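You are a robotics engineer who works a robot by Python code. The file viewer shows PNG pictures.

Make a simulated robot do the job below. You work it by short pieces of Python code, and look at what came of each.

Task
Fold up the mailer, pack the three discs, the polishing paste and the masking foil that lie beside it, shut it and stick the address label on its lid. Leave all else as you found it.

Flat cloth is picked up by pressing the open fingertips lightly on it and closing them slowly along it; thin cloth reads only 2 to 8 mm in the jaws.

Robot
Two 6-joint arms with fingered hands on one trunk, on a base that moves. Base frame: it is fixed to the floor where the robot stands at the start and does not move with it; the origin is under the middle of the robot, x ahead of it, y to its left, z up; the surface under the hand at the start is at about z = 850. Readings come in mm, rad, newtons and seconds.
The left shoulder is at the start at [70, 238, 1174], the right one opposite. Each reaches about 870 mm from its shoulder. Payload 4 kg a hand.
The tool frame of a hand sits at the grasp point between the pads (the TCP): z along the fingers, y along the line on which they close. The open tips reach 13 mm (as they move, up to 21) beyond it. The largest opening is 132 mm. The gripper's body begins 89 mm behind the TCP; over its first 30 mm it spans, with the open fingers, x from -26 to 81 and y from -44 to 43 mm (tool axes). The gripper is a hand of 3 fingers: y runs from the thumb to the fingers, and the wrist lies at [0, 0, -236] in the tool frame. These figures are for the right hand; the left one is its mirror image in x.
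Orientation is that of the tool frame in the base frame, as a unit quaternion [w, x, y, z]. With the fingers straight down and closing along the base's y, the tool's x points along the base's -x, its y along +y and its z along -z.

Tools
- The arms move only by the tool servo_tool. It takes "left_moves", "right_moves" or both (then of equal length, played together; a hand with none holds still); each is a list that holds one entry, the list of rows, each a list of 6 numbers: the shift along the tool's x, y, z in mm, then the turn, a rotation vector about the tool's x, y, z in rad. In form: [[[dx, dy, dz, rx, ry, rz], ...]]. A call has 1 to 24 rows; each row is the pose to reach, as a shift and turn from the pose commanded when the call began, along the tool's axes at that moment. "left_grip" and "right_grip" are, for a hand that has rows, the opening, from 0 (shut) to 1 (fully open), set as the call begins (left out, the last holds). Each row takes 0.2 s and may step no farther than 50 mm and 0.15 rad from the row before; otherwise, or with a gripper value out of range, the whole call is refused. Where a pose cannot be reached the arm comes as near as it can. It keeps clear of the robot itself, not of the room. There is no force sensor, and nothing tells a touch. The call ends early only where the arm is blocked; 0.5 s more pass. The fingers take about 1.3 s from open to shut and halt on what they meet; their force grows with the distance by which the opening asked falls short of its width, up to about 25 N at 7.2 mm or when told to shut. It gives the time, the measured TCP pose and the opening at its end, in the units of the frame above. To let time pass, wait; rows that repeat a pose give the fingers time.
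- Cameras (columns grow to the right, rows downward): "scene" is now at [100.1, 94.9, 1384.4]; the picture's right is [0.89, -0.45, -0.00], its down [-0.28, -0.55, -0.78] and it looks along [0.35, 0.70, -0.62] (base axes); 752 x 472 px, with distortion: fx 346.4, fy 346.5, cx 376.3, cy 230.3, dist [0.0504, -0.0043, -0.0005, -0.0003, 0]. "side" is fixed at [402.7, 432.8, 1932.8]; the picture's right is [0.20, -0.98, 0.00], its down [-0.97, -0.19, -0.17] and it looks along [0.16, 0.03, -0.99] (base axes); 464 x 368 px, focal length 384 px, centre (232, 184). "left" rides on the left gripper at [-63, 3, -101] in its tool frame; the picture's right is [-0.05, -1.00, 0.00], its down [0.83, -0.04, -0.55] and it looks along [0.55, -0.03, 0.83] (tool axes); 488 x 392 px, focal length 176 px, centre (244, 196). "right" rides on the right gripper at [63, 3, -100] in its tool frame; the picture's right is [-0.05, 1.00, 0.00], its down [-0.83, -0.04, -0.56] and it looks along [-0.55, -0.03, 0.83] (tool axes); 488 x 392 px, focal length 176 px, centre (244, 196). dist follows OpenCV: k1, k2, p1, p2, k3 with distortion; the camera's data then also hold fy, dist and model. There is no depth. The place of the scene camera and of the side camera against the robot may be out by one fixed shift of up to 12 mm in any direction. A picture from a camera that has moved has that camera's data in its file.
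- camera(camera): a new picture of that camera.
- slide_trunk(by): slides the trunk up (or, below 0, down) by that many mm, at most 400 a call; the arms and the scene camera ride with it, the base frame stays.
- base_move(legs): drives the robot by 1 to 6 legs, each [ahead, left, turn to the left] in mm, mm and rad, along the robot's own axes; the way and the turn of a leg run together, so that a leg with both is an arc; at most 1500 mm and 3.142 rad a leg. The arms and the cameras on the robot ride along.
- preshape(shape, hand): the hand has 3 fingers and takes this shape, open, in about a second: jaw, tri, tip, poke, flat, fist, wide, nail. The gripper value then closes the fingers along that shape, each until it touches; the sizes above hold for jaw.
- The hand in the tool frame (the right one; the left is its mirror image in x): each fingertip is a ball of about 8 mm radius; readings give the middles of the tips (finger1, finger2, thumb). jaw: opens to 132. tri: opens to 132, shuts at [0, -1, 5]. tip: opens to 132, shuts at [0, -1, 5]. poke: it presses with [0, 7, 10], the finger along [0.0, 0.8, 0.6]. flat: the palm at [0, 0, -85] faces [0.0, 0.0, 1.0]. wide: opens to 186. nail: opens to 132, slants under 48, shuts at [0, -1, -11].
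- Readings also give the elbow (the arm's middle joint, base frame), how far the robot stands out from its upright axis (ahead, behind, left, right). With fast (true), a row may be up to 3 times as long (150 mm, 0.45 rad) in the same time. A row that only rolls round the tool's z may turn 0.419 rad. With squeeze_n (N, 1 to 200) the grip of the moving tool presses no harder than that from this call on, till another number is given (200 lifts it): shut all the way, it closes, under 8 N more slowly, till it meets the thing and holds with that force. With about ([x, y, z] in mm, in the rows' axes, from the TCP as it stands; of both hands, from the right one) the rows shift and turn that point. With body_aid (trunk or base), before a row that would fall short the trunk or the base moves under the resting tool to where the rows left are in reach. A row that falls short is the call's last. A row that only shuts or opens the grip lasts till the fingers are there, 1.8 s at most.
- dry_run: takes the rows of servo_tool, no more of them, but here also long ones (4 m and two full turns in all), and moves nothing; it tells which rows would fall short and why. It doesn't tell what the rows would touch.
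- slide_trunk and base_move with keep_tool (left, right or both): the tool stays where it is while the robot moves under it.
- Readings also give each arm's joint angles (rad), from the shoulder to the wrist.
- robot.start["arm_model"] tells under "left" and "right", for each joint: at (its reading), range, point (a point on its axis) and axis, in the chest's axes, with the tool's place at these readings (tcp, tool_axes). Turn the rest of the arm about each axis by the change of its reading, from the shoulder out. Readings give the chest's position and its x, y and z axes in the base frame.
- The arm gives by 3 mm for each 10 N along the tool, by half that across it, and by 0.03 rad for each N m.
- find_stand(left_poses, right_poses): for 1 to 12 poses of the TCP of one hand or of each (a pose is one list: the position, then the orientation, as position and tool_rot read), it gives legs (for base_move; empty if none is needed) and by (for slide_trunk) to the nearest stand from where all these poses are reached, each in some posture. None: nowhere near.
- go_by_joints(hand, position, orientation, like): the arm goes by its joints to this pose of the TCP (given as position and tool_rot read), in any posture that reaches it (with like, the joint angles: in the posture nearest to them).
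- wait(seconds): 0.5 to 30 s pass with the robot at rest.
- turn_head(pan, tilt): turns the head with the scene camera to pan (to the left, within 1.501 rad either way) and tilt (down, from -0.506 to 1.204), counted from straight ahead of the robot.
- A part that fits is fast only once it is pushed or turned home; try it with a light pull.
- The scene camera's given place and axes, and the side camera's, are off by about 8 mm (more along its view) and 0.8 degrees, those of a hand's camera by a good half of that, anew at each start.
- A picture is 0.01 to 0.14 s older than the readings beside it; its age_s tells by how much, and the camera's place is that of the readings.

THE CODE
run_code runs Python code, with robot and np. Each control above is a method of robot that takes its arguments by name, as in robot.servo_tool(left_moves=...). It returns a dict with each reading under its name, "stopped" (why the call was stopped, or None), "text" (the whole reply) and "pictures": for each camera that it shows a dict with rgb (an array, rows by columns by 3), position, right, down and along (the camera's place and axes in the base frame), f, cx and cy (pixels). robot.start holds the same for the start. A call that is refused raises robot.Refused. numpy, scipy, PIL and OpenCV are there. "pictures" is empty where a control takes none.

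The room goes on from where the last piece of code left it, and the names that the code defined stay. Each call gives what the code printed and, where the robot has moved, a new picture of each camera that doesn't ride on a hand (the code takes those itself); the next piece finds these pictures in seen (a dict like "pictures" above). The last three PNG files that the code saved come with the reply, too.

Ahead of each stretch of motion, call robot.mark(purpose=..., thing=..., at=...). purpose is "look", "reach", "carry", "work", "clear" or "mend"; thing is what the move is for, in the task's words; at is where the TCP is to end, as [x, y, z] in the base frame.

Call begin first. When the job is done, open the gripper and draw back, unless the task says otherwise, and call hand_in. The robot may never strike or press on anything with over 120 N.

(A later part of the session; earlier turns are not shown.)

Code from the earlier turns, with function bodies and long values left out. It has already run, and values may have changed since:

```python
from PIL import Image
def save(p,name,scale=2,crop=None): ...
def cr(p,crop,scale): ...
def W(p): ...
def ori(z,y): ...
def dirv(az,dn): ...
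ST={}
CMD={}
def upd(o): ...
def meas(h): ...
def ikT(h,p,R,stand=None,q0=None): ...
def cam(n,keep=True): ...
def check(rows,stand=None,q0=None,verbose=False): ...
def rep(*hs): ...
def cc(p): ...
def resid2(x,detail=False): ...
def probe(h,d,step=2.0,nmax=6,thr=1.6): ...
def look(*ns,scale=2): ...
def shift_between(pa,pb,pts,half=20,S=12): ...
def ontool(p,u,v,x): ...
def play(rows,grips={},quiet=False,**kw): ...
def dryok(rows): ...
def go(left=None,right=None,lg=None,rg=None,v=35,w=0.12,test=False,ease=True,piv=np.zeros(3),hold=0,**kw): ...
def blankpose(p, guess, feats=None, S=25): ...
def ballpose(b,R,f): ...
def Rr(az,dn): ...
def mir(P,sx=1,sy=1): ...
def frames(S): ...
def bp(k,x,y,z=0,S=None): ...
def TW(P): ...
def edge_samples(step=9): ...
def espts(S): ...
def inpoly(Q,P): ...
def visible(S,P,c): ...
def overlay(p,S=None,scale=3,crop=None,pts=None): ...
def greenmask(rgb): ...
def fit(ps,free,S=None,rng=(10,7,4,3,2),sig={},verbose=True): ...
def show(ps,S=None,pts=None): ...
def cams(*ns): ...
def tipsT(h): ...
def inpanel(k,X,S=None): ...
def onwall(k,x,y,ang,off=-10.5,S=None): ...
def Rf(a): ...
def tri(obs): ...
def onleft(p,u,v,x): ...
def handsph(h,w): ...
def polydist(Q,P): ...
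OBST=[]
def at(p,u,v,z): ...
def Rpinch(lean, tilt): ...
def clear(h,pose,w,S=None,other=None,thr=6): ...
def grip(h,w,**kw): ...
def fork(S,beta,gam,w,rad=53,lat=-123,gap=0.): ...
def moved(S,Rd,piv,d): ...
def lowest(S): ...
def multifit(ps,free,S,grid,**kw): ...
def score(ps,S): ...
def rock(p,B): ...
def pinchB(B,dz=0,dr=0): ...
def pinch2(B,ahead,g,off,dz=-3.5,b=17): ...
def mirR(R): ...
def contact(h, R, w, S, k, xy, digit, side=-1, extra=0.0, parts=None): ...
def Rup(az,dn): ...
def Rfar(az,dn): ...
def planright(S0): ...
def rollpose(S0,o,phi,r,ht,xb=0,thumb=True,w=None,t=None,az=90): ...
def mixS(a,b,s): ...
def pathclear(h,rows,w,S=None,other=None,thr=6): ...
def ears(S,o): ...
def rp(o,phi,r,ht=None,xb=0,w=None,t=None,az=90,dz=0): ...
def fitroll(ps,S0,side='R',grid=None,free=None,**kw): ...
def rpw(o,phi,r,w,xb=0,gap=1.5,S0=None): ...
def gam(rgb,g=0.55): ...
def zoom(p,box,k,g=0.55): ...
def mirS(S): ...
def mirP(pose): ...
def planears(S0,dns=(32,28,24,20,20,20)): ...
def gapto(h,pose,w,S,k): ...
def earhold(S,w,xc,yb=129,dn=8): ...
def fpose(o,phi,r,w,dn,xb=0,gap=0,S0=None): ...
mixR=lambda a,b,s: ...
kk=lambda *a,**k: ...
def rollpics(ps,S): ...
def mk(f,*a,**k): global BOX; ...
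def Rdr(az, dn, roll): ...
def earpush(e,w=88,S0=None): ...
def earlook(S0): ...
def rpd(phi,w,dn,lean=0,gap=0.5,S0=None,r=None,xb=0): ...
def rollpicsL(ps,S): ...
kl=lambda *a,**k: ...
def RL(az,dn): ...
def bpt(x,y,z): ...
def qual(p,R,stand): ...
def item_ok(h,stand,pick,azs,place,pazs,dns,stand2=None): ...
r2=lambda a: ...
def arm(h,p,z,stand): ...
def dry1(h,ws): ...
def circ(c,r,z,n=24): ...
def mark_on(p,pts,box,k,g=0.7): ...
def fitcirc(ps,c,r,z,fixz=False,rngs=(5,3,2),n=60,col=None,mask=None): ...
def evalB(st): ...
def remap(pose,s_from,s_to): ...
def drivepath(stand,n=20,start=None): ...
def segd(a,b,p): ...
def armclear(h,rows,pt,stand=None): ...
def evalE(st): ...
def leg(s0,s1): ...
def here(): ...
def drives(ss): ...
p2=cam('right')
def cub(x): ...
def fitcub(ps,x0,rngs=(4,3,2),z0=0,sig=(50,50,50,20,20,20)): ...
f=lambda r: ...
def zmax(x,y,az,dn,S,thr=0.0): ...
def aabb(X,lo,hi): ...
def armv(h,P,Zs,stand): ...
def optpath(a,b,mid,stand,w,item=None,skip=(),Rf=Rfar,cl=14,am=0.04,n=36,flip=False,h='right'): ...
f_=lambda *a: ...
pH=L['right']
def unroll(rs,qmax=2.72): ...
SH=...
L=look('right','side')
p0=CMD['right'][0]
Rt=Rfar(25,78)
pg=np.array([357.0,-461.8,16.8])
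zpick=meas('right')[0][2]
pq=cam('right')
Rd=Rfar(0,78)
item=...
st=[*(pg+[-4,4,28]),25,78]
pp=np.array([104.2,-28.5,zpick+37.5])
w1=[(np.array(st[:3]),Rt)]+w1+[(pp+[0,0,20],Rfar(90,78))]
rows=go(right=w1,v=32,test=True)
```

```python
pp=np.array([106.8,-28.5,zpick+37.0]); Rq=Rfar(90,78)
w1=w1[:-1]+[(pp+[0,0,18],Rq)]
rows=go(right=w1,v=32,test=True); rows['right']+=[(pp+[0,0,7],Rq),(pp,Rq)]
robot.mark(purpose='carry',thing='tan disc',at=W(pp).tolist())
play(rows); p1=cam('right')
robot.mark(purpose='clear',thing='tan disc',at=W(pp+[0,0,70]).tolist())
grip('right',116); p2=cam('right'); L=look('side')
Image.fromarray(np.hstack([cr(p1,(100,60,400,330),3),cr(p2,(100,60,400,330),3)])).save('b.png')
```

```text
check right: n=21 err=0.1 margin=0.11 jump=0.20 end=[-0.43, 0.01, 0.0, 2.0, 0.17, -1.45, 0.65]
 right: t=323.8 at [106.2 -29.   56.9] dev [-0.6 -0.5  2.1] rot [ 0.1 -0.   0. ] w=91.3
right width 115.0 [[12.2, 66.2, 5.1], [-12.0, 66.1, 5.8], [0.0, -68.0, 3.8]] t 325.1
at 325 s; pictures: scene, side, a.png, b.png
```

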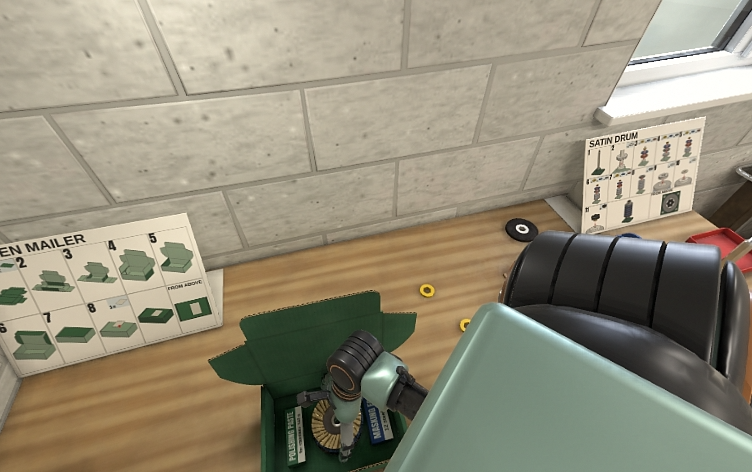

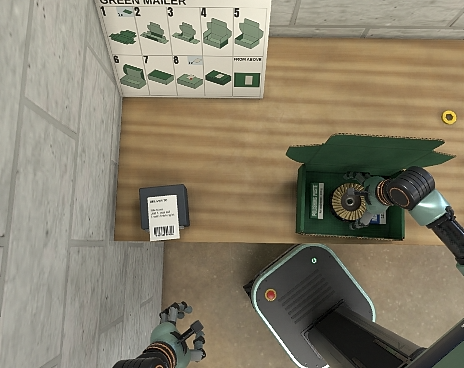

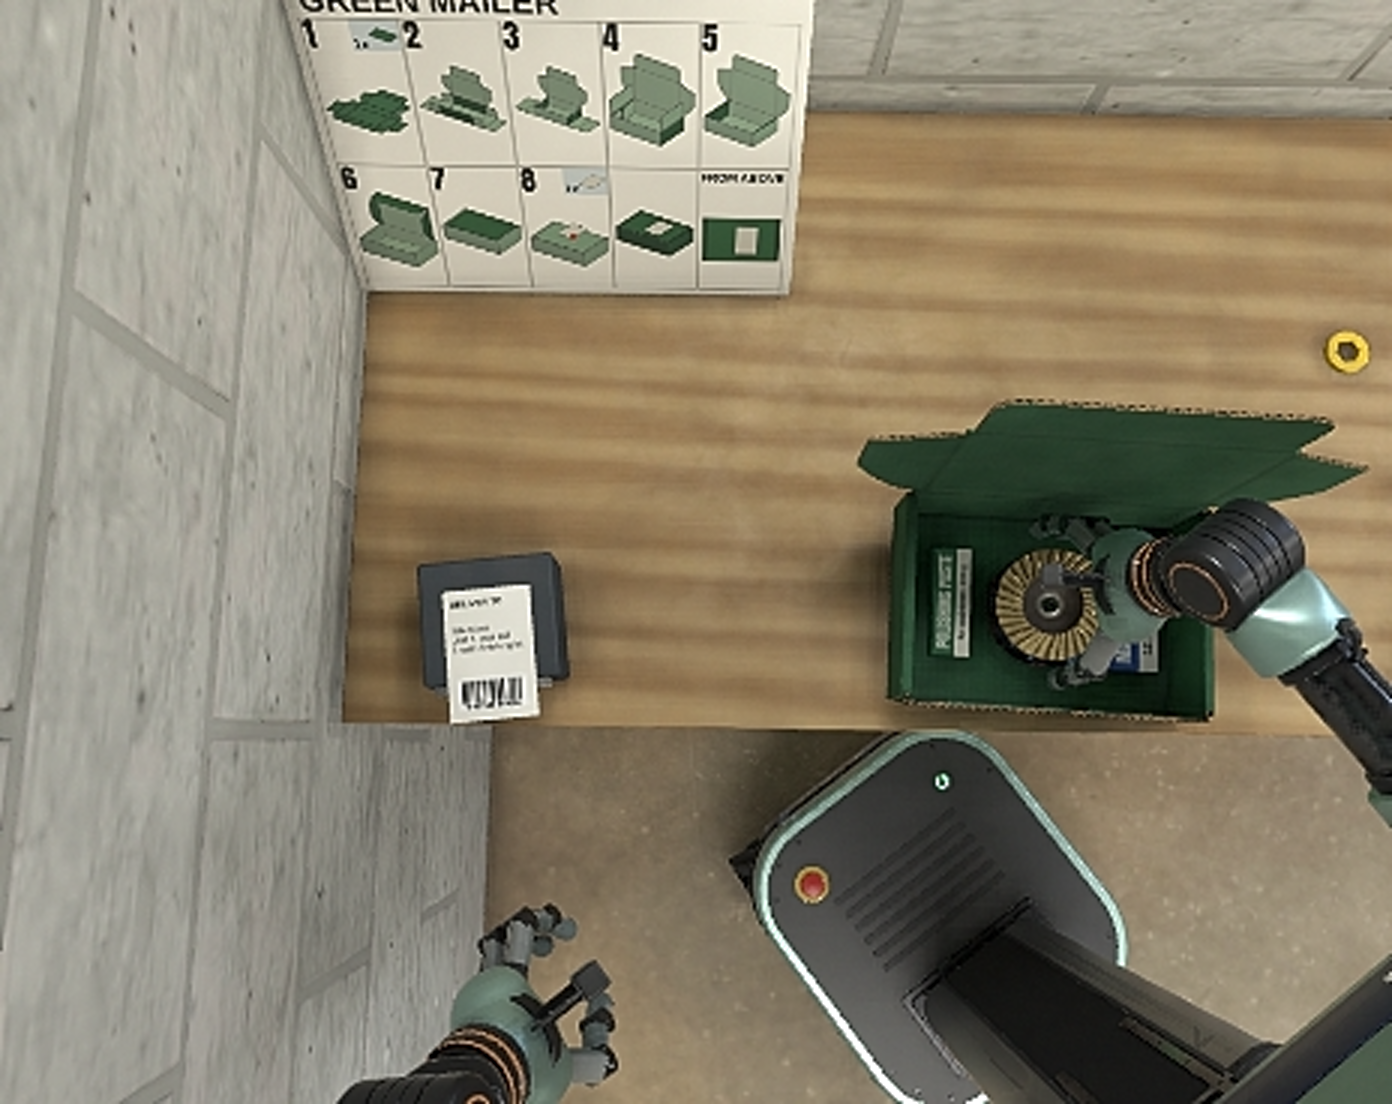

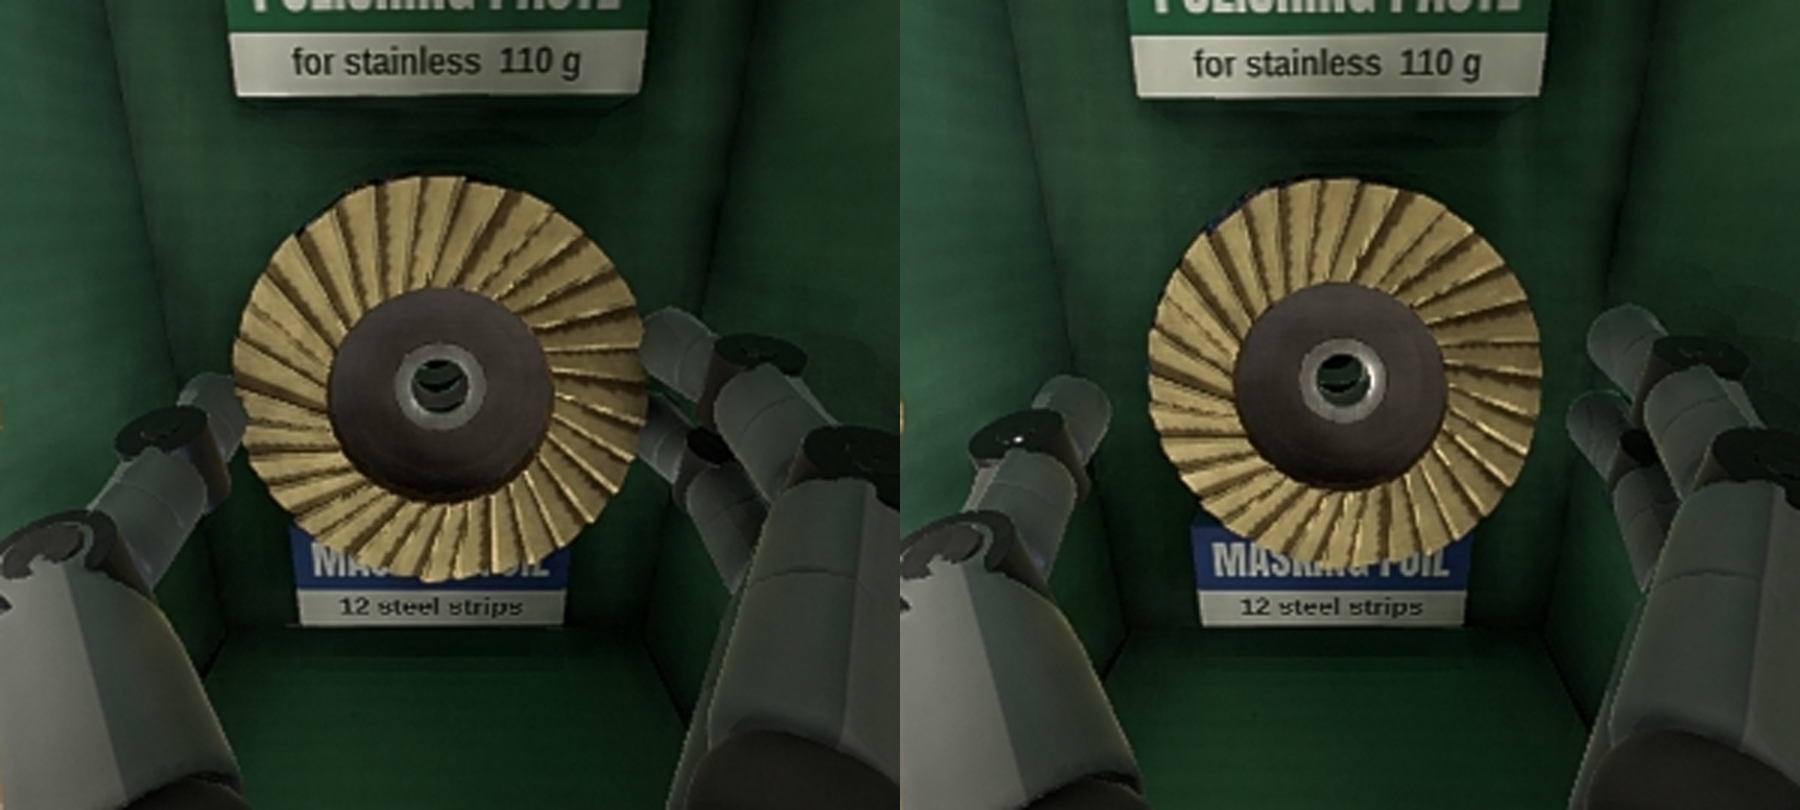

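```python
BOX=fit([L['side'],cam('scene')],['x','y','yaw','lid'],rng=(4,3,2))
def St(**k): S=dict(BOX); S.update(k); return S
def pinch(k,S,x,y,es,er,beta,gam,h):
    # pinch on panel k at blank coords (x,y); es: hinge direction towards the hand, er: radial direction (panel coords); thumb on the inner face
    t,R=frames(S)[k]; b=np.radians(beta); n=R[:,2]; z=-(np.cos(b)*R@np.array(es,float)+np.sin(b)*R@np.array(er,float))
    g=np.radians(gam); z2=np.cos(g)*z+np.sin(g)*n; Rt=ori(z2,-n)
    return bp(k,x,y,0,S)-Rt@np.array([0,-1.0,4.0]),Rt
def tuckpose(tau,r=47,y=-101,beta=30,g0=-22,g1=22,lid=None):
    S=St(tuck=tau) if lid is None else St(tuck=tau,lid=lid)
    return pinch('tuck',S,343+r,y,(0,-1,0),(1,0,0),beta,g0+(g1-g0)*tau/115,'right'),S
def wingpose(h,th,lid,beta,gam,s=122,r=49,tuck=45):
    sg=1 if h=='left' else -1; S=St(wL=th,wR=th,lid=lid,tuck=tuck)
    return pinch('wL' if sg>0 else 'wR',S,167+s,sg*(123+r),(1,0,0),(0,sg,0),beta,gam,h),S
lid0=BOX['lid']; LD=lambda psi:180-BOX['B']-psi
seqT=[tuckpose(t) for t in np.linspace(0,115,9)]
for (P,S) in seqT: print(round(S['tuck']),P[0].round(),[c for c in clear('right',P,3,S,thr=10) if c[0]!='tuck'])
def wingseq(h):
    out=[wingpose(h,th,lid0,38,-10+30*th/95) for th in np.linspace(0,95,8)]
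    return out+[wingpose(h,95,lid0+(LD(38)-lid0)*u,38-16*u,20) for u in np.linspace(0,1,6)[1:]]
for h in('right',):
    for P,S in wingseq(h): print(round(S['wR']),round(S['lid']),P[0].round(),[c for c in clear(h,P,3,S,thr=10) if c[0] not in('wR',)],[c for c in clear(h,P,32,S,thr=6) if c[0] not in('wR',)])
def boxstand(d,Z,off=0): p=bpt(-d,off,0); return (p[0],p[1],Z,BOX['yaw'])
for d in(540,570,600):
    for Z in(1400,1440,1490):
        st=boxstand(d,Z); ms=[arm('right',P[0],P[1][:,2],st) for P,S in seqT+wingseq('right')]
        print(d,Z,'min margin',round(min(m[0] for m in ms),2),np.argmin([m[0] for m in ms]),'pitch',[m[1][3] if m[1] is not None else None for m in ms[-6:]])
```

```text
{'x': 105.3, 'y': -23.5, 'yaw': -2.8, 'lid': 0.9} med 0.24
0 [ 195. -133.  305.] []
14 [ 183. -132.  304.] []
29 [ 172. -132.  299.] []
43 [ 162. -131.  293.] []
58 [ 155. -131.  284.] []
72 [ 149. -130.  273.] []
86 [ 146. -130.  262.] []
101 [ 146. -130.  250.] []
115 [ 149. -130.  238.] []
0 1 [ 191. -203.  205.] [] []
14 1 [ 179. -201.  205.] [] []
27 1 [ 168. -196.  205.] [] []
41 1 [ 158. -189.  206.] [] []
54 1 [ 151. -180.  206.] [] []
68 1 [ 145. -170.  206.] [] []
81 1 [ 142. -158.  206.] [] []
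95 1 [ 142. -146.  205.] [] []
95 12 [ 120. -145.  194.] [] []
95 22 [ 100. -144.  180.] [] []
95 33 [  84. -143.  161.] [] []
95 43 [  70. -143.  140.] [] []
95 54 [  61. -142.  117.] [] []
540 1400 min margin -0.09 18 pitch [np.float64(1.46), np.float64(1.27), np.float64(1.05), np.float64(0.8), np.float64(0.55), np.float64(0.37)]
540 1440 min margin -0.06 18 pitch [np.float64(1.34), np.float64(1.15), np.float64(0.92), np.float64(0.68), np.float64(0.45), np.float64(0.33)]
540 1490 min margin -0.03 17 pitch [np.float64(1.19), np.float64(1.0), np.float64(0.77), np.float64(0.54), np.float64(0.35), np.float64(0.34)]
570 1400 min margin -0.06 18 pitch [np.float64(1.43), np.float64(1.26), np.float64(1.04), np.float64(0.8), np.float64(0.56), np.float64(0.37)]
570 1440 min margin -0.03 18 pitch [np.float64(1.31), np.float64(1.13), np.float64(0.92), np.float64(0.68), np.float64(0.45), np.float64(0.32)]
570 1490 min margin -0.01 17 pitch [np.float64(1.16), np.float64(0.98), np.float64(0.77), np.float64(0.54), np.float64(0.34), np.float64(0.33)]
600 1400 min margin -0.03 18 pitch [np.float64(1.39), np.float64(1.23), np.float64(1.03), np.float64(0.8), np.float64(0.56), np.float64(0.36)]
600 1440 min margin -0.02 18 pitch [np.float64(1.27), np.float64(1.11), np.float64(0.91), np.float64(0.68), np.float64(0.45), np.float64(0.31)]
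600 1490 min margin -0.26 9 pitch [np.float64(1.13), np.float64(0.96), np.float64(0.76), np.float64(0.53), np.float64(0.34), np.float64(0.32)]
at 325 s; pictures: none, as the robot has not moved
```

```python
SA=boxstand(568,1490); print(SA)
def wingseq(h,g1=23,th1=94,psi=38,n1=8,n2=6):
    out=[wingpose(h,th,lid0,38,-10+(g1+10)*th/th1) for th in np.linspace(0,th1,n1)]
    return out+[wingpose(h,th1,lid0+(LD(psi)-lid0)*u,38-14*u,g1) for u in np.linspace(0,1,n2)[1:]]
check({'right':[P for P,S in seqT]},SA,{'right':[0.4,0.2,0,1.2,0.8,-1.2,0.5]},True)
check({'right':[P for P,S in wingseq('right')]},SA,{'right':[0.4,0.2,0,1.2,0.8,-1.2,0.5]},True)
check({'left':[P for P,S in wingseq('left')]},SA,{'left':[0.4,0.2,0,1.2,0.8,-1.2,0.5]},True)
```

```text
(np.float64(-462.0066415519638), np.float64(4.613005394778213), 1490, np.float64(-2.8397335444949925))
right [ 195. -133.  305.] [ 0.56  0.12  0.    1.19  1.1  -1.33  0.16] 0.1
right [ 183. -132.  304.] [ 0.49  0.14  0.    1.24  1.2  -1.29 -0.08] 0.1
right [ 172. -132.  299.] [ 0.44  0.15  0.    1.26  1.28 -1.26 -0.34] 0.0
right [ 162. -131.  293.] [ 0.4   0.16  0.    1.27  1.34 -1.23 -0.6 ] 0.0
right [ 155. -131.  284.] [ 0.36  0.16  0.    1.28  1.39 -1.21 -0.86] 0.0
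right [ 149. -130.  273.] [ 0.33  0.16  0.    1.28  1.42 -1.17 -1.12] 0.0
right [ 146. -130.  262.] [ 0.29  0.15  0.    1.27  1.45 -1.12 -1.38] 0.0
right [ 146. -130.  250.] [ 0.26  0.14  0.    1.26  1.5  -1.05 -1.66] 0.1
right [ 149. -130.  238.] [ 0.24  0.12  0.    1.22  1.57 -0.98 -1.96] 0.1
 check right: n=9 err=0.1 margin=0.52 jump=0.34 end=[0.24, 0.12, 0.0, 1.22, 1.57, -0.98, -1.96]
right [ 191. -203.  205.] [ 0.79  0.14  0.    0.72  0.77 -1.43 -0.11] 0.0
right [ 179. -201.  205.] [ 0.65  0.13  0.    0.96  0.74 -1.44  0.17] 0.2
right [ 168. -196.  205.] [ 0.55  0.12  0.    1.14  0.7  -1.42  0.42] 0.1
right [ 159. -189.  206.] [ 0.46  0.1   0.    1.27  0.66 -1.4   0.65] 0.0
right [ 151. -181.  206.] [ 0.39  0.07  0.    1.39  0.59 -1.36  0.87] 0.0
right [ 146. -170.  206.] [ 0.32  0.03  0.    1.48  0.51 -1.31  1.08] 0.0
right [ 142. -159.  205.] [ 0.25 -0.03  0.    1.55  0.41 -1.25  1.28] 0.0
right [ 142. -147.  205.] [ 0.2  -0.1   0.    1.61  0.29 -1.17  1.47] 0.0
right [ 120. -146.  194.] [ 0.05 -0.11  0.    1.69  0.34 -0.99  1.36] 0.1
right [ 100. -145.  179.] [-0.08 -0.11  0.    1.7   0.44 -0.77  1.21] 0.2
right [  83. -145.  161.] [-0.16 -0.1   0.    1.65  0.67 -0.55  0.94] 0.0
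right [  70. -144.  140.] [-0.2  -0.09  0.    1.53  1.2  -0.38  0.38] 0.0
right [  61. -143.  117.] [-0.18 -0.07  0.    1.33  1.99 -0.4  -0.46] 0.0
 check right: n=13 err=0.2 margin=0.29 jump=0.84 end=[-0.18, -0.07, 0.0, 1.33, 1.99, -0.4, -0.46]
left [208. 146. 205.] [ 0.79  0.14  0.    0.71  0.78 -1.43 -0.11] 0.0
left [196. 145. 205.] [ 0.65  0.14  0.    0.96  0.75 -1.44  0.16] 0.2
left [185. 142. 205.] [ 0.55  0.13  0.    1.13  0.71 -1.42  0.41] 0.1
left [175. 136. 206.] [ 0.46  0.11  0.    1.27  0.66 -1.4   0.65] 0.0
left [166. 128. 206.] [ 0.38  0.08  0.    1.39  0.6  -1.36  0.87] 0.0
left [160. 119. 206.] [ 0.32  0.04  0.    1.48  0.52 -1.31  1.08] 0.0
left [156. 108. 205.] [ 0.25 -0.02  0.    1.55  0.42 -1.25  1.28] 0.0
left [154.  96. 205.] [ 0.2  -0.09  0.    1.61  0.3  -1.17  1.47] 0.0
left [132.  97. 194.] [ 0.05 -0.1   0.    1.69  0.35 -0.99  1.37] 0.1
left [112.  98. 179.] [-0.08 -0.1   0.    1.7   0.45 -0.77  1.21] 0.2
left [ 96.  99. 161.] [-0.16 -0.09  0.    1.65  0.68 -0.55  0.94] 0.0
left [ 83. 100. 140.] [-0.2  -0.08  0.    1.53  1.21 -0.38  0.37] 0.0
left [ 74. 100. 117.] [-0.18 -0.07  0.    1.33  2.   -0.41 -0.46] 0.0
 check left: n=13 err=0.2 margin=0.30 jump=0.83 end=[-0.18, -0.07, 0.0, 1.33, 2.0, -0.41, -0.46]
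at 325 s; pictures: none, as the robot has not moved
```

```python
p0=CMD['right'][0]; wr=[(p0+[0,-3,45],Rq),(p0+[-22,-18,95],Rfar(92,70))]
rows=go(right=wr,test=True); pathclear('right',rows['right'],115,thr=8)
dp=drivepath(SA); pathclear('right',[remap(wr[-1],None,s) for s in dp],60,thr=25); pathclear('left',[remap(CMD['left'],None,s) for s in dp],40,thr=25)
print([remap(wr[-1],None,s)[0].round() for s in dp[::4]],[remap(CMD['left'],None,s)[0].round() for s in dp[::4]])
robot.mark(purpose='clear',thing='tan disc',at=W(wr[-1][0]).tolist())
play(rows)
robot.mark(purpose='reach',thing='mailer lid',at=W(seqT[0][0][0]).tolist())
drives([SA]); upd(robot.turn_head(pan=0.0,tilt=0.9)); rep()
L=look('scene','side')
BOX=fit([L['side'],L['scene']],['x','y','yaw','lid','F','B'],rng=(4,3,2))
```

```text
check right: n=4 err=0.1 margin=0.21 jump=0.15 end=[-0.6, 0.23, 0.0, 2.3, 0.44, -1.45, 0.78]
[array([ 85., -46., 150.]), array([ 37., -97., 150.]), array([ -18., -140.,  150.]), array([ -78., -175.,  150.]), array([-143., -200.,  150.])] [array([-183.,  376.,  223.]), array([-165.,  360.,  223.]), array([-150.,  342.,  223.]), array([-137.,  322.,  223.]), array([-128.,  300.,  223.])]
 right: t=326.4 at [ 84.2 -45.6 153.5] dev [-0.6  0.9  3.7] rot [0.1 0.1 0.2] w=115.2
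None [-462.9    5.3 1486.5   -3. ]
 left: t=330.8 at [-122.7  283.3  222. ] dev [0.1 0.3 0. ] rot [0. 0. 0.] w=40.1
 right: t=330.8 at [-193.2 -213.1  150.9] dev [ 0.4 -0.2 -0.2] rot [0. 0. 0.] w=115.2
{'x': 105.4, 'y': -23.3, 'yaw': -2.8, 'lid': 1.6, 'F': 87.7, 'B': 87.5} med 0.06
at 331 s; pictures: scene, side, a.png, b.png
```

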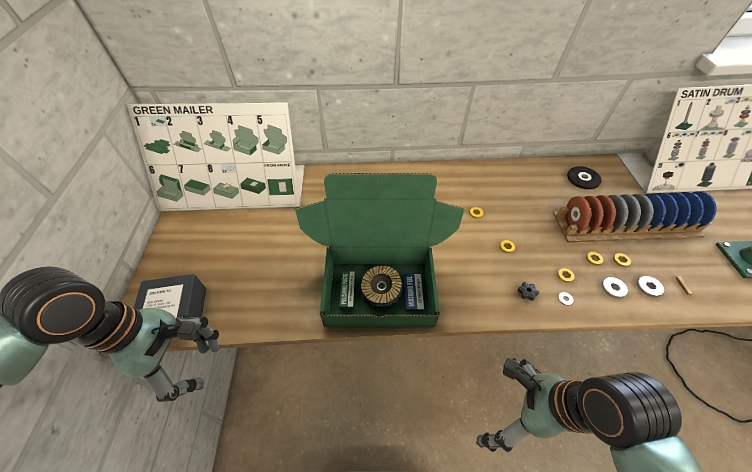

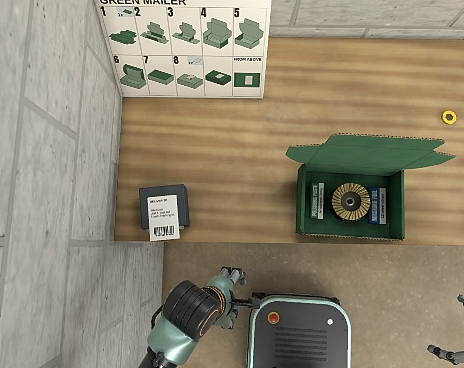

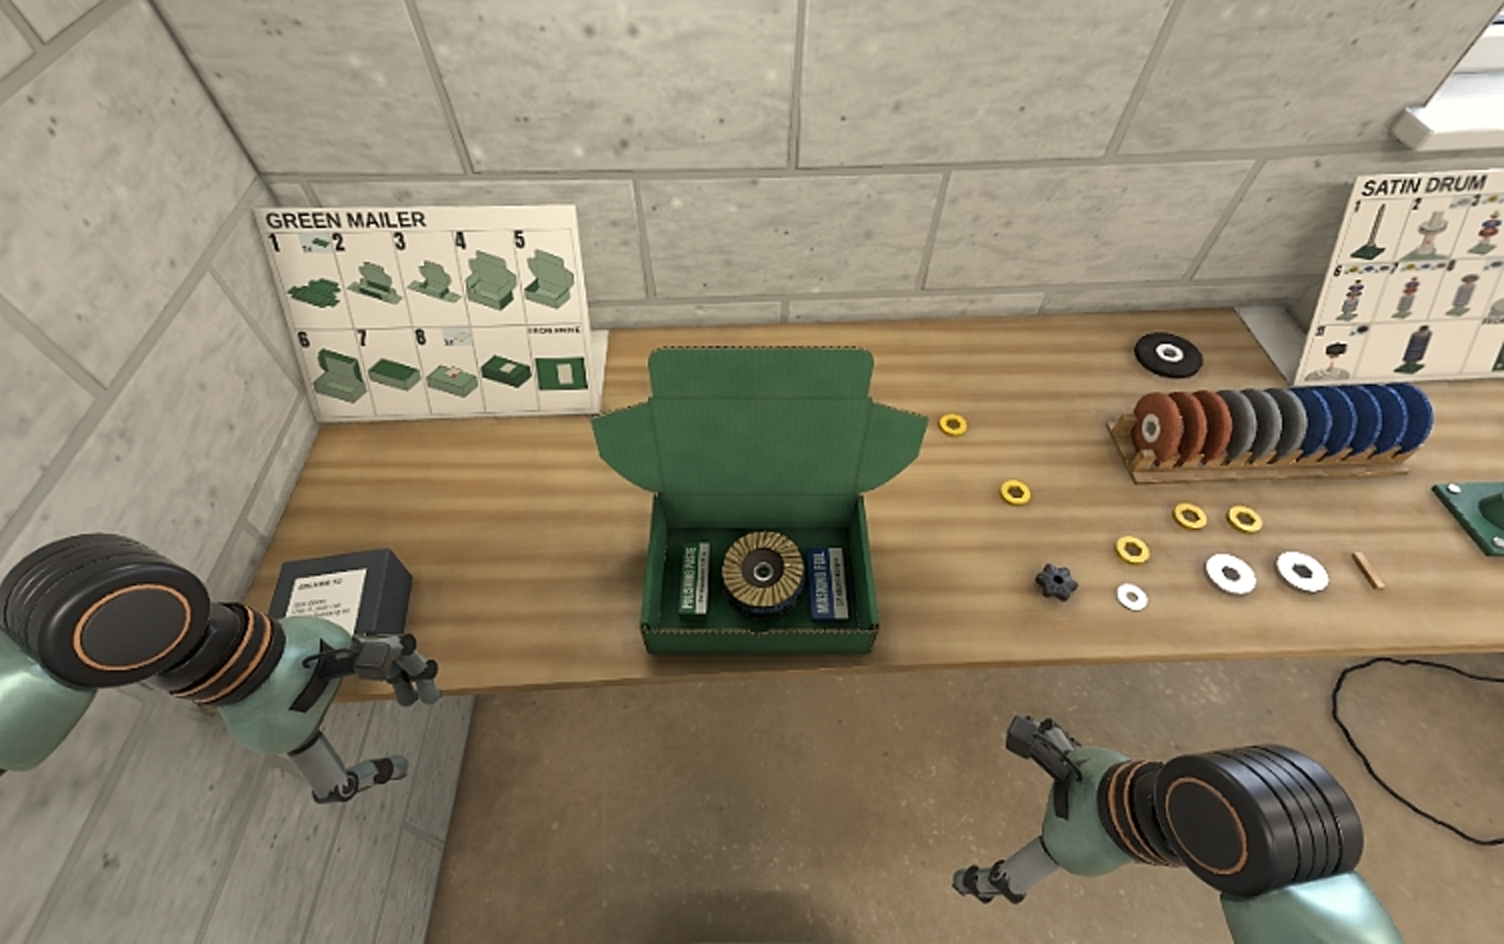

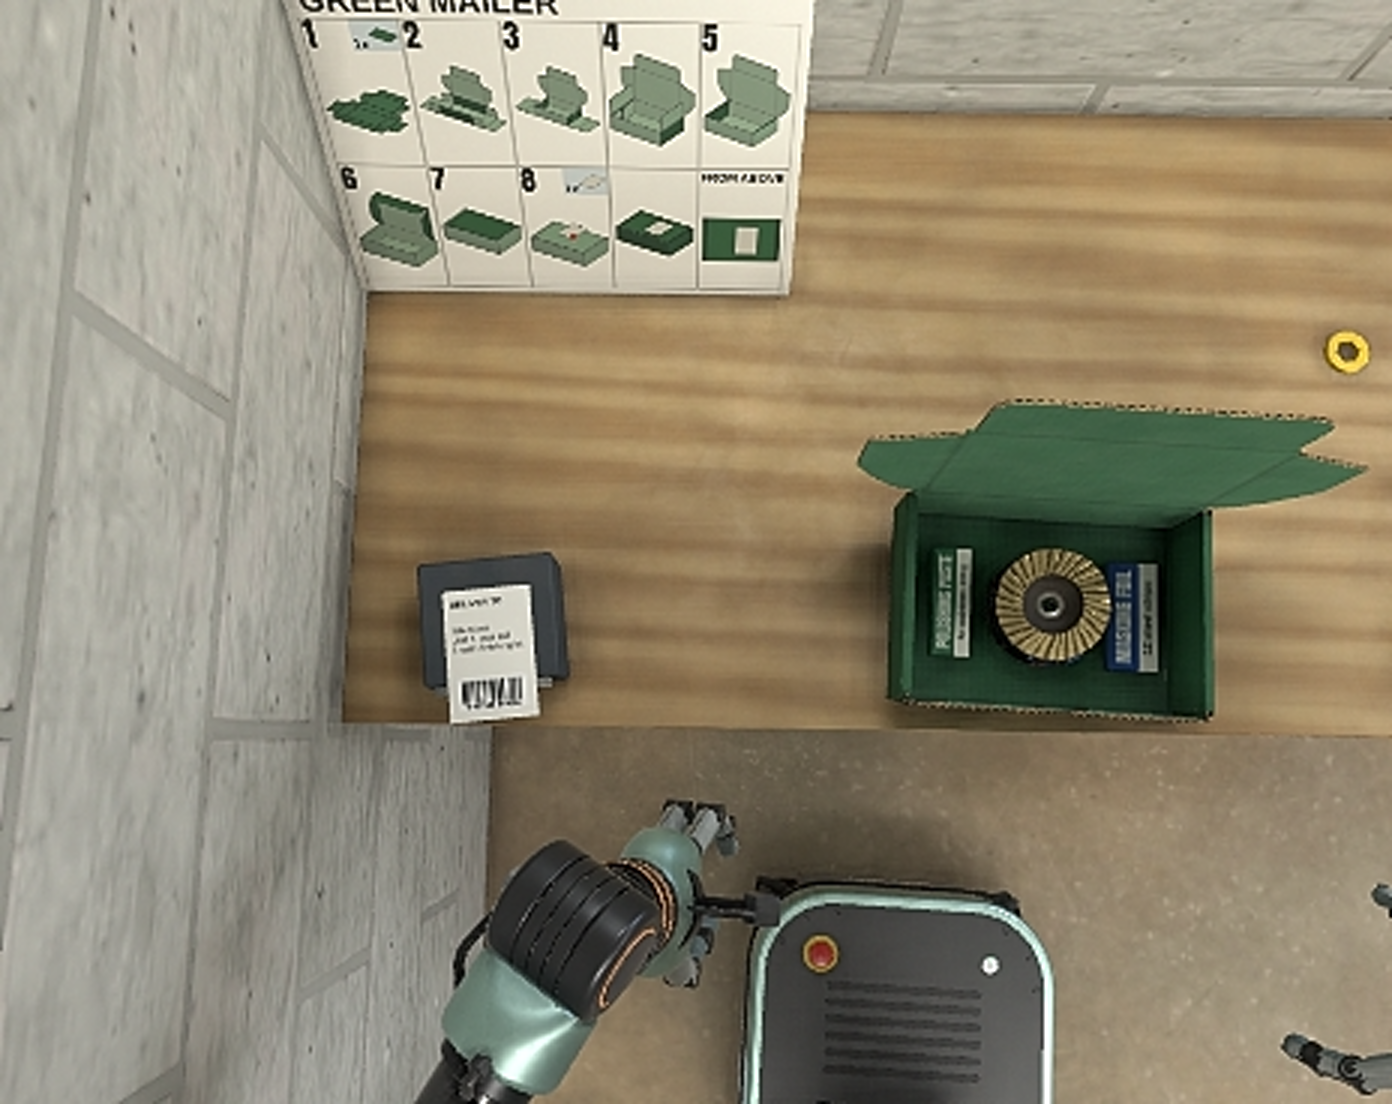

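```python
lid0=BOX['lid']; Rb=frames(BOX)['base'][1]; bv=lambda x,y,z:Rb@np.array([x,y,z],float)
def wingseq(h,g1=23,th1=94,psi=40,n1=8,n2=6,b0=35,b1=17,tuck=45):
    out=[wingpose(h,th,lid0,b0,-10+(g1+10)*th/th1,tuck=tuck) for th in np.linspace(0,th1,n1)]
    return out+[wingpose(h,th1,lid0+(LD(psi)-lid0)*u,b0+(b1-b0)*u,g1,tuck=tuck) for u in np.linspace(0,1,n2)[1:]]
PT=tuckpose(0)[0]; PL=wingseq('left')[0][0]
preT=(PT[0]+bv(0,-42,12),PT[1]); preL=(PL[0]+bv(0,40,28),PL[1])
wr=[(preT[0]+bv(-110,-70,-25),mixR(CMD['right'][1],PT[1],0.75)),(preT[0]+bv(-15,-28,4),PT[1]),preT]
wl=[(preL[0]+bv(-110,55,15),mixR(CMD['left'][1],PL[1],0.75)),(preL[0]+bv(-15,25,10),PL[1]),preL]
rows=go(left=wl,right=wr,test=True); pathclear('left',rows['left'],44,thr=12); pathclear('right',rows['right'],44,thr=12)
robot.mark(purpose='reach',thing='mailer lid flaps',at=W(PT[0]).tolist())
go(left=wl,right=wr,lg=44,rg=44)
L=look('left','right'); ps=[L['left'],L['right']]+cams('scene','side')
B2=fit(ps,['x','y','yaw','lid','wL','wR','tuck'],rng=(5,3,2)); show(ps[:2],B2)
```

```text
check left: n=14 err=0.1 margin=0.25 jump=0.17 end=[0.78, 0.21, 0.0, 0.83, 0.77, -1.53, -0.07]
 check right: n=14 err=0.0 margin=0.22 jump=0.14 end=[0.58, 0.2, 0.0, 1.19, 1.18, -1.37, 0.16]
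 left: t=334.1 at [211.8 185.5 231.2] dev [ 1.6 -0.7 -2. ] rot [ 0.   0.  -0.4] w=44.3
 right: t=334.1 at [ 193.5 -176.1  319.3] dev [ 0.3 -1.8  2.4] rot [ 0.2  0.1 -0.1] w=43.6
{'x': 103.8, 'y': -23.5, 'yaw': -2.7, 'lid': 1.0, 'wL': -1.1, 'wR': -0.4, 'tuck': 0.9} med 0.32
at 334 s; pictures: scene, side, a.png, b.png
```

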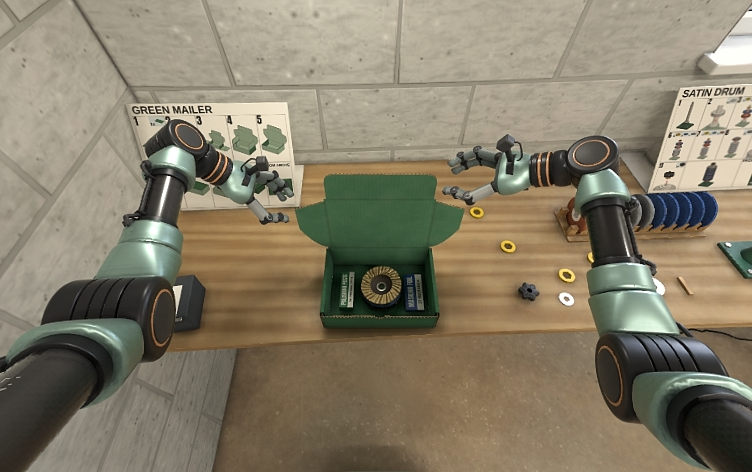

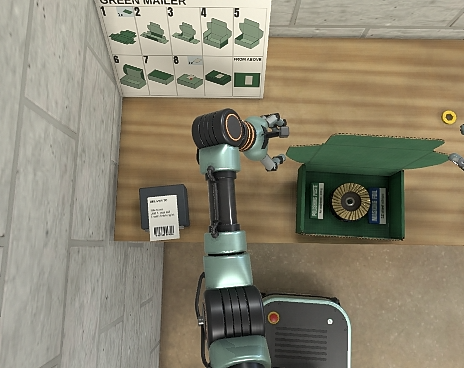

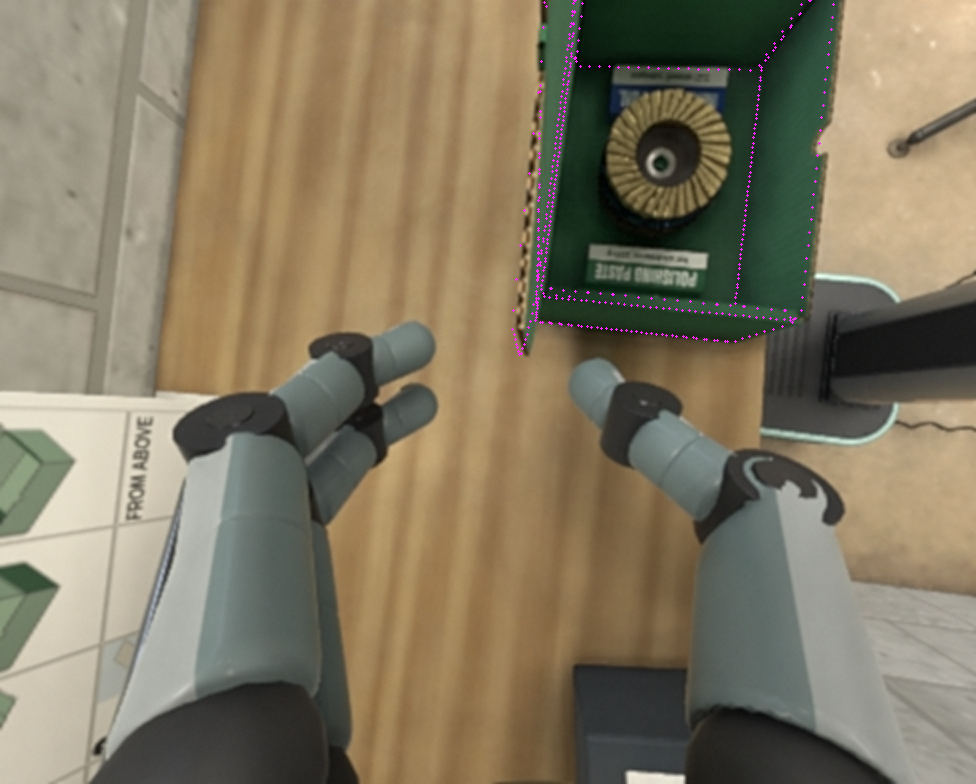

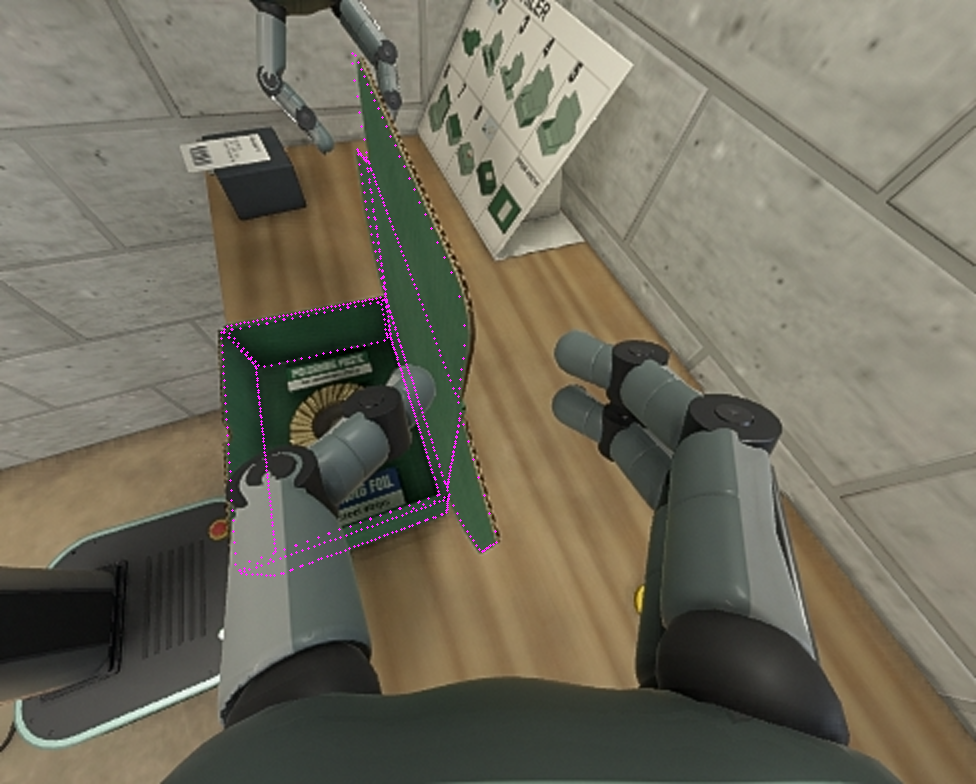

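```python
BOX=St(x=104.4,y=-23.5,yaw=-2.75,lid=1.2); lid0=BOX['lid']
PT=tuckpose(0)[0]; PL=wingseq('left')[0][0]
go(left=[PL],right=[PT],v=20)
play({'left':[PL],'right':[PT]},{'left':0,'right':0},squeeze_n=10)
print(ST['left_fingertips'],ST['right_fingertips'])
print(inpanel('wL',tipsT('left')),inpanel('tuck',tipsT('right')))
seq=[tuckpose(t)[0] for t in np.linspace(0,116,13)[1:]]
robot.mark(purpose='work',thing='tuck flap',at=W(seq[-1][0]).tolist())
go(right=seq[:6],w=0.12,v=15)
L=look('left','right'); ps=[L['left'],L['right']]+cams('scene','side')
B2=multifit(ps,['x','y','yaw','lid','tuck'],BOX,{'tuck':[40,58]},rng=(6,4,2)); show([ps[1],ps[2]],B2); print(ST['right_fingertips'])
```

```text
left: t=336.0 at [209.5 146.1 206. ] dev [1.4 0.  0.8] rot [0.1 0.1 0.2] w=44.3
 right: t=336.0 at [ 197.4 -132.5  307.4] dev [1.3 0.1 2.6] rot [ 0.2 -0.3 -0.2] w=43.6
 left: t=338.6 at [209.5 144.7 204.7] dev [ 1.4 -1.4 -0.5] rot [0.1 0.1 0.2] w=0.2
 right: t=338.6 at [ 196.6 -131.7  306.6] dev [0.6 0.9 1.8] rot [ 0.2 -0.2 -0.1] w=0.1
[[-11.9, 8.1, 5.0], [11.9, 7.6, 5.1], [0.0, -6.8, 4.2]] [[11.7, 9.3, 5.2], [-11.9, 7.6, 6.4], [-0.6, -7.8, 3.6]]
[[295.9 161.3 -10.6]
 [282.1 180.7 -10. ]
 [287.6 170.    4.2]] [[ 403.4  -96.7  -10.5]
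 [ 382.  -106.9   -9.4]
 [ 390.2  -98.5    6. ]]
 right: t=340.9 at [ 156.  -131.2  291.7] dev [ 0.8 -0.7  8.2] rot [ 0.6 -0.2  0. ] w=0.1
score 0.654 {'x': 106.1, 'y': -23.2, 'yaw': -3.8, 'lid': 3.6, 'tuck': 38.5}
[[10.3, 13.7, 5.5], [-11.7, 7.5, 5.8], [0.0, -4.7, 2.2]]
at 341 s; pictures: scene, side, a.png, b.png
```

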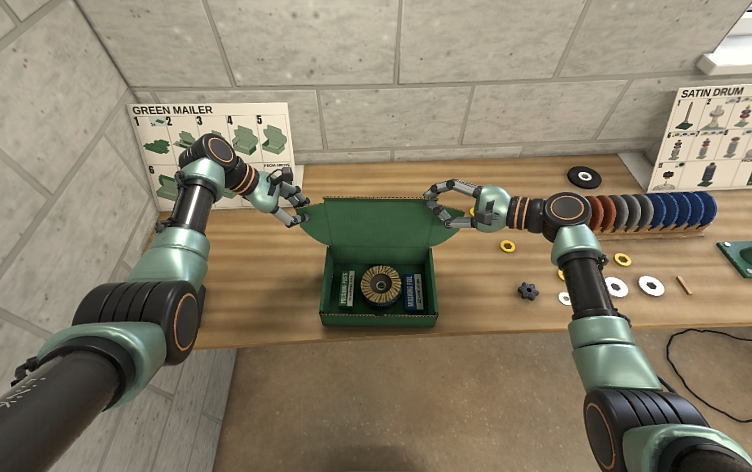

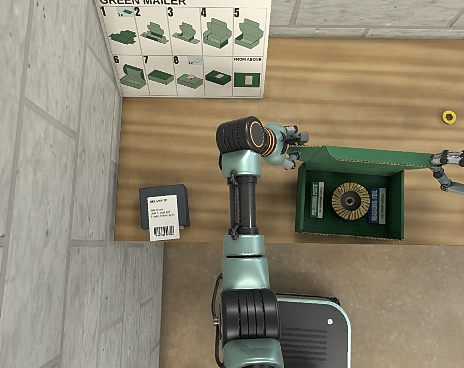

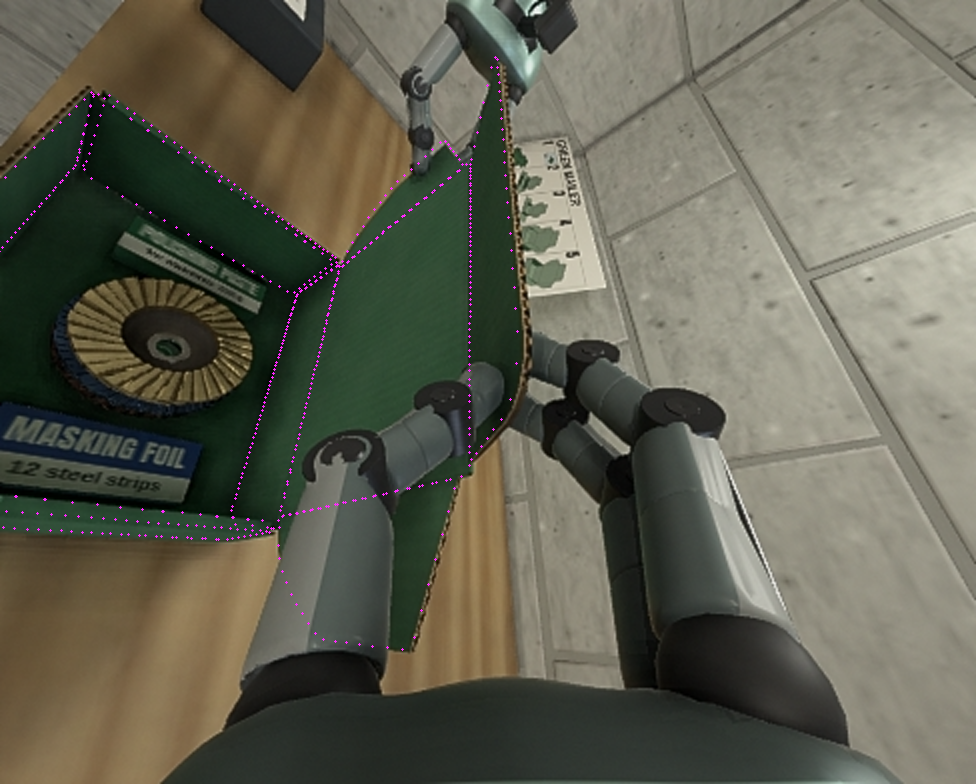

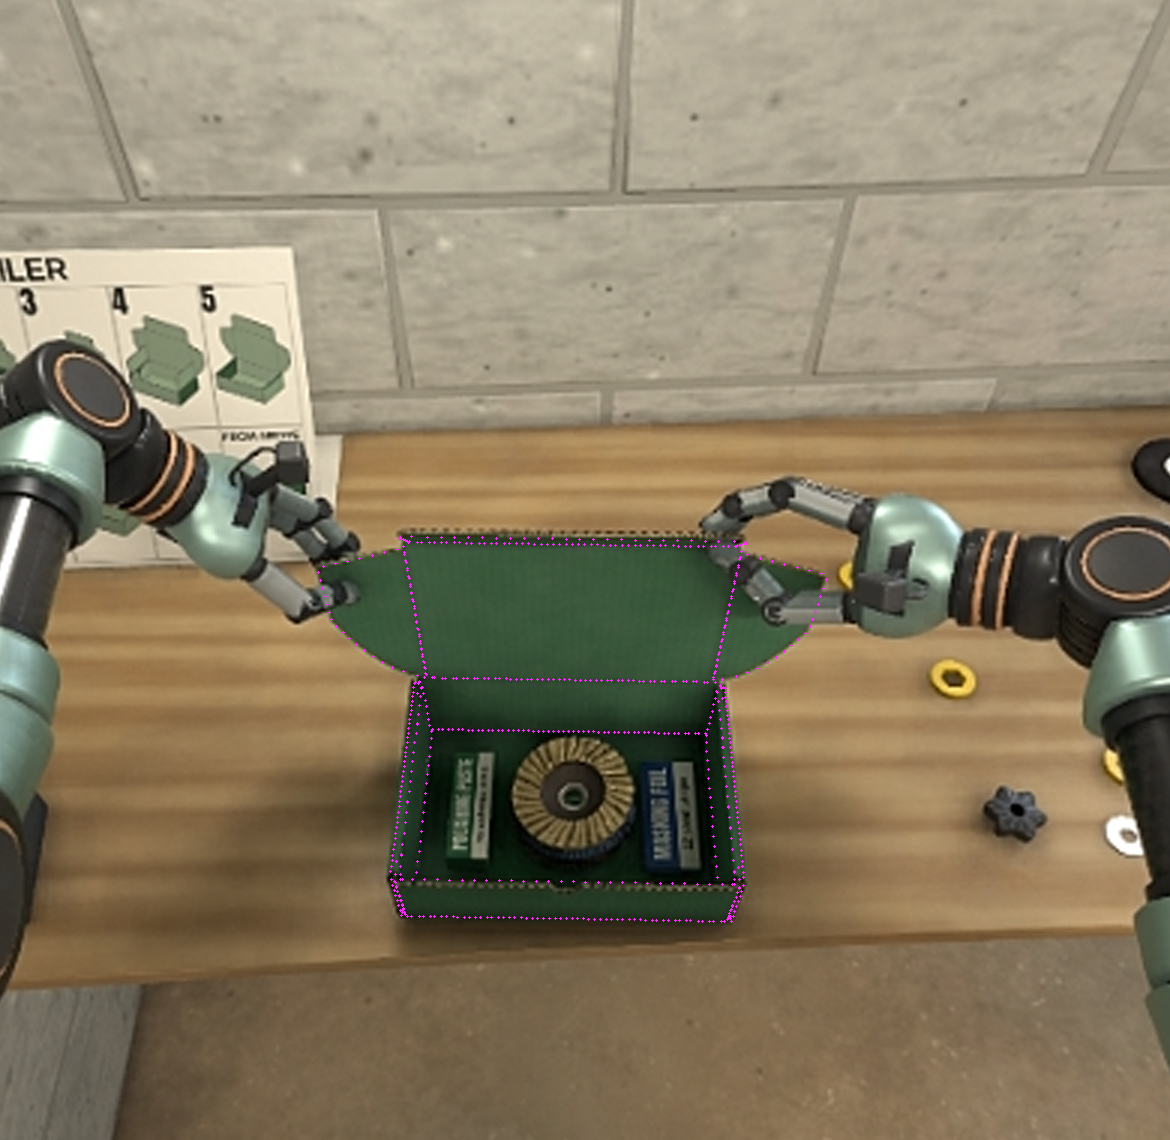

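```python
B2=fit(ps,['x','y','yaw','lid','tuck','wL','wR','B'],B2,rng=(3,2))
print(inpanel('tuck',tipsT('right'),B2),inpanel('wL',tipsT('left'),B2)); rep(); print(ST['chest position'],ST['left_fingertips'],ST['right_joint angles'])
print(ikT('right',*CMD['right'])[0].round(3))
show([ps[0],ps[1]],B2)
```

```text
{'x': 106.1, 'y': -23.0, 'yaw': -3.9, 'lid': 4.6, 'tuck': 37.8, 'wL': -0.6, 'wR': 1.3, 'B': 86.9} med 0.34
[[ 401.   -94.7   -9.4]
 [ 380.6 -105.    -9.5]
 [ 388.4 -102.6    5.8]] [[295.6 163.3  -7.3]
 [282.3 183.2  -9.1]
 [288.7 171.4   7.5]]
 left: t=340.9 at [207.4 145.6 205.1] dev [-0.7 -0.5 -0.1] rot [0.1 0.  0.2] w=0.2
 right: t=340.9 at [ 156.  -131.2  291.7] dev [ 0.8 -0.7  8.2] rot [ 0.6 -0.2  0. ] w=0.1
[27.9, 72.1, 1486.6] [[-11.9, 6.7, 5.2], [11.9, 9.8, 5.1], [-0.6, -7.5, 4.0]] [0.356, 0.164, 0.0, 1.316, 1.396, -1.215, -0.836]
[ 0.36   0.155  0.     1.294  1.378 -1.213 -0.847]
at 341 s; pictures: a.png, b.png
```

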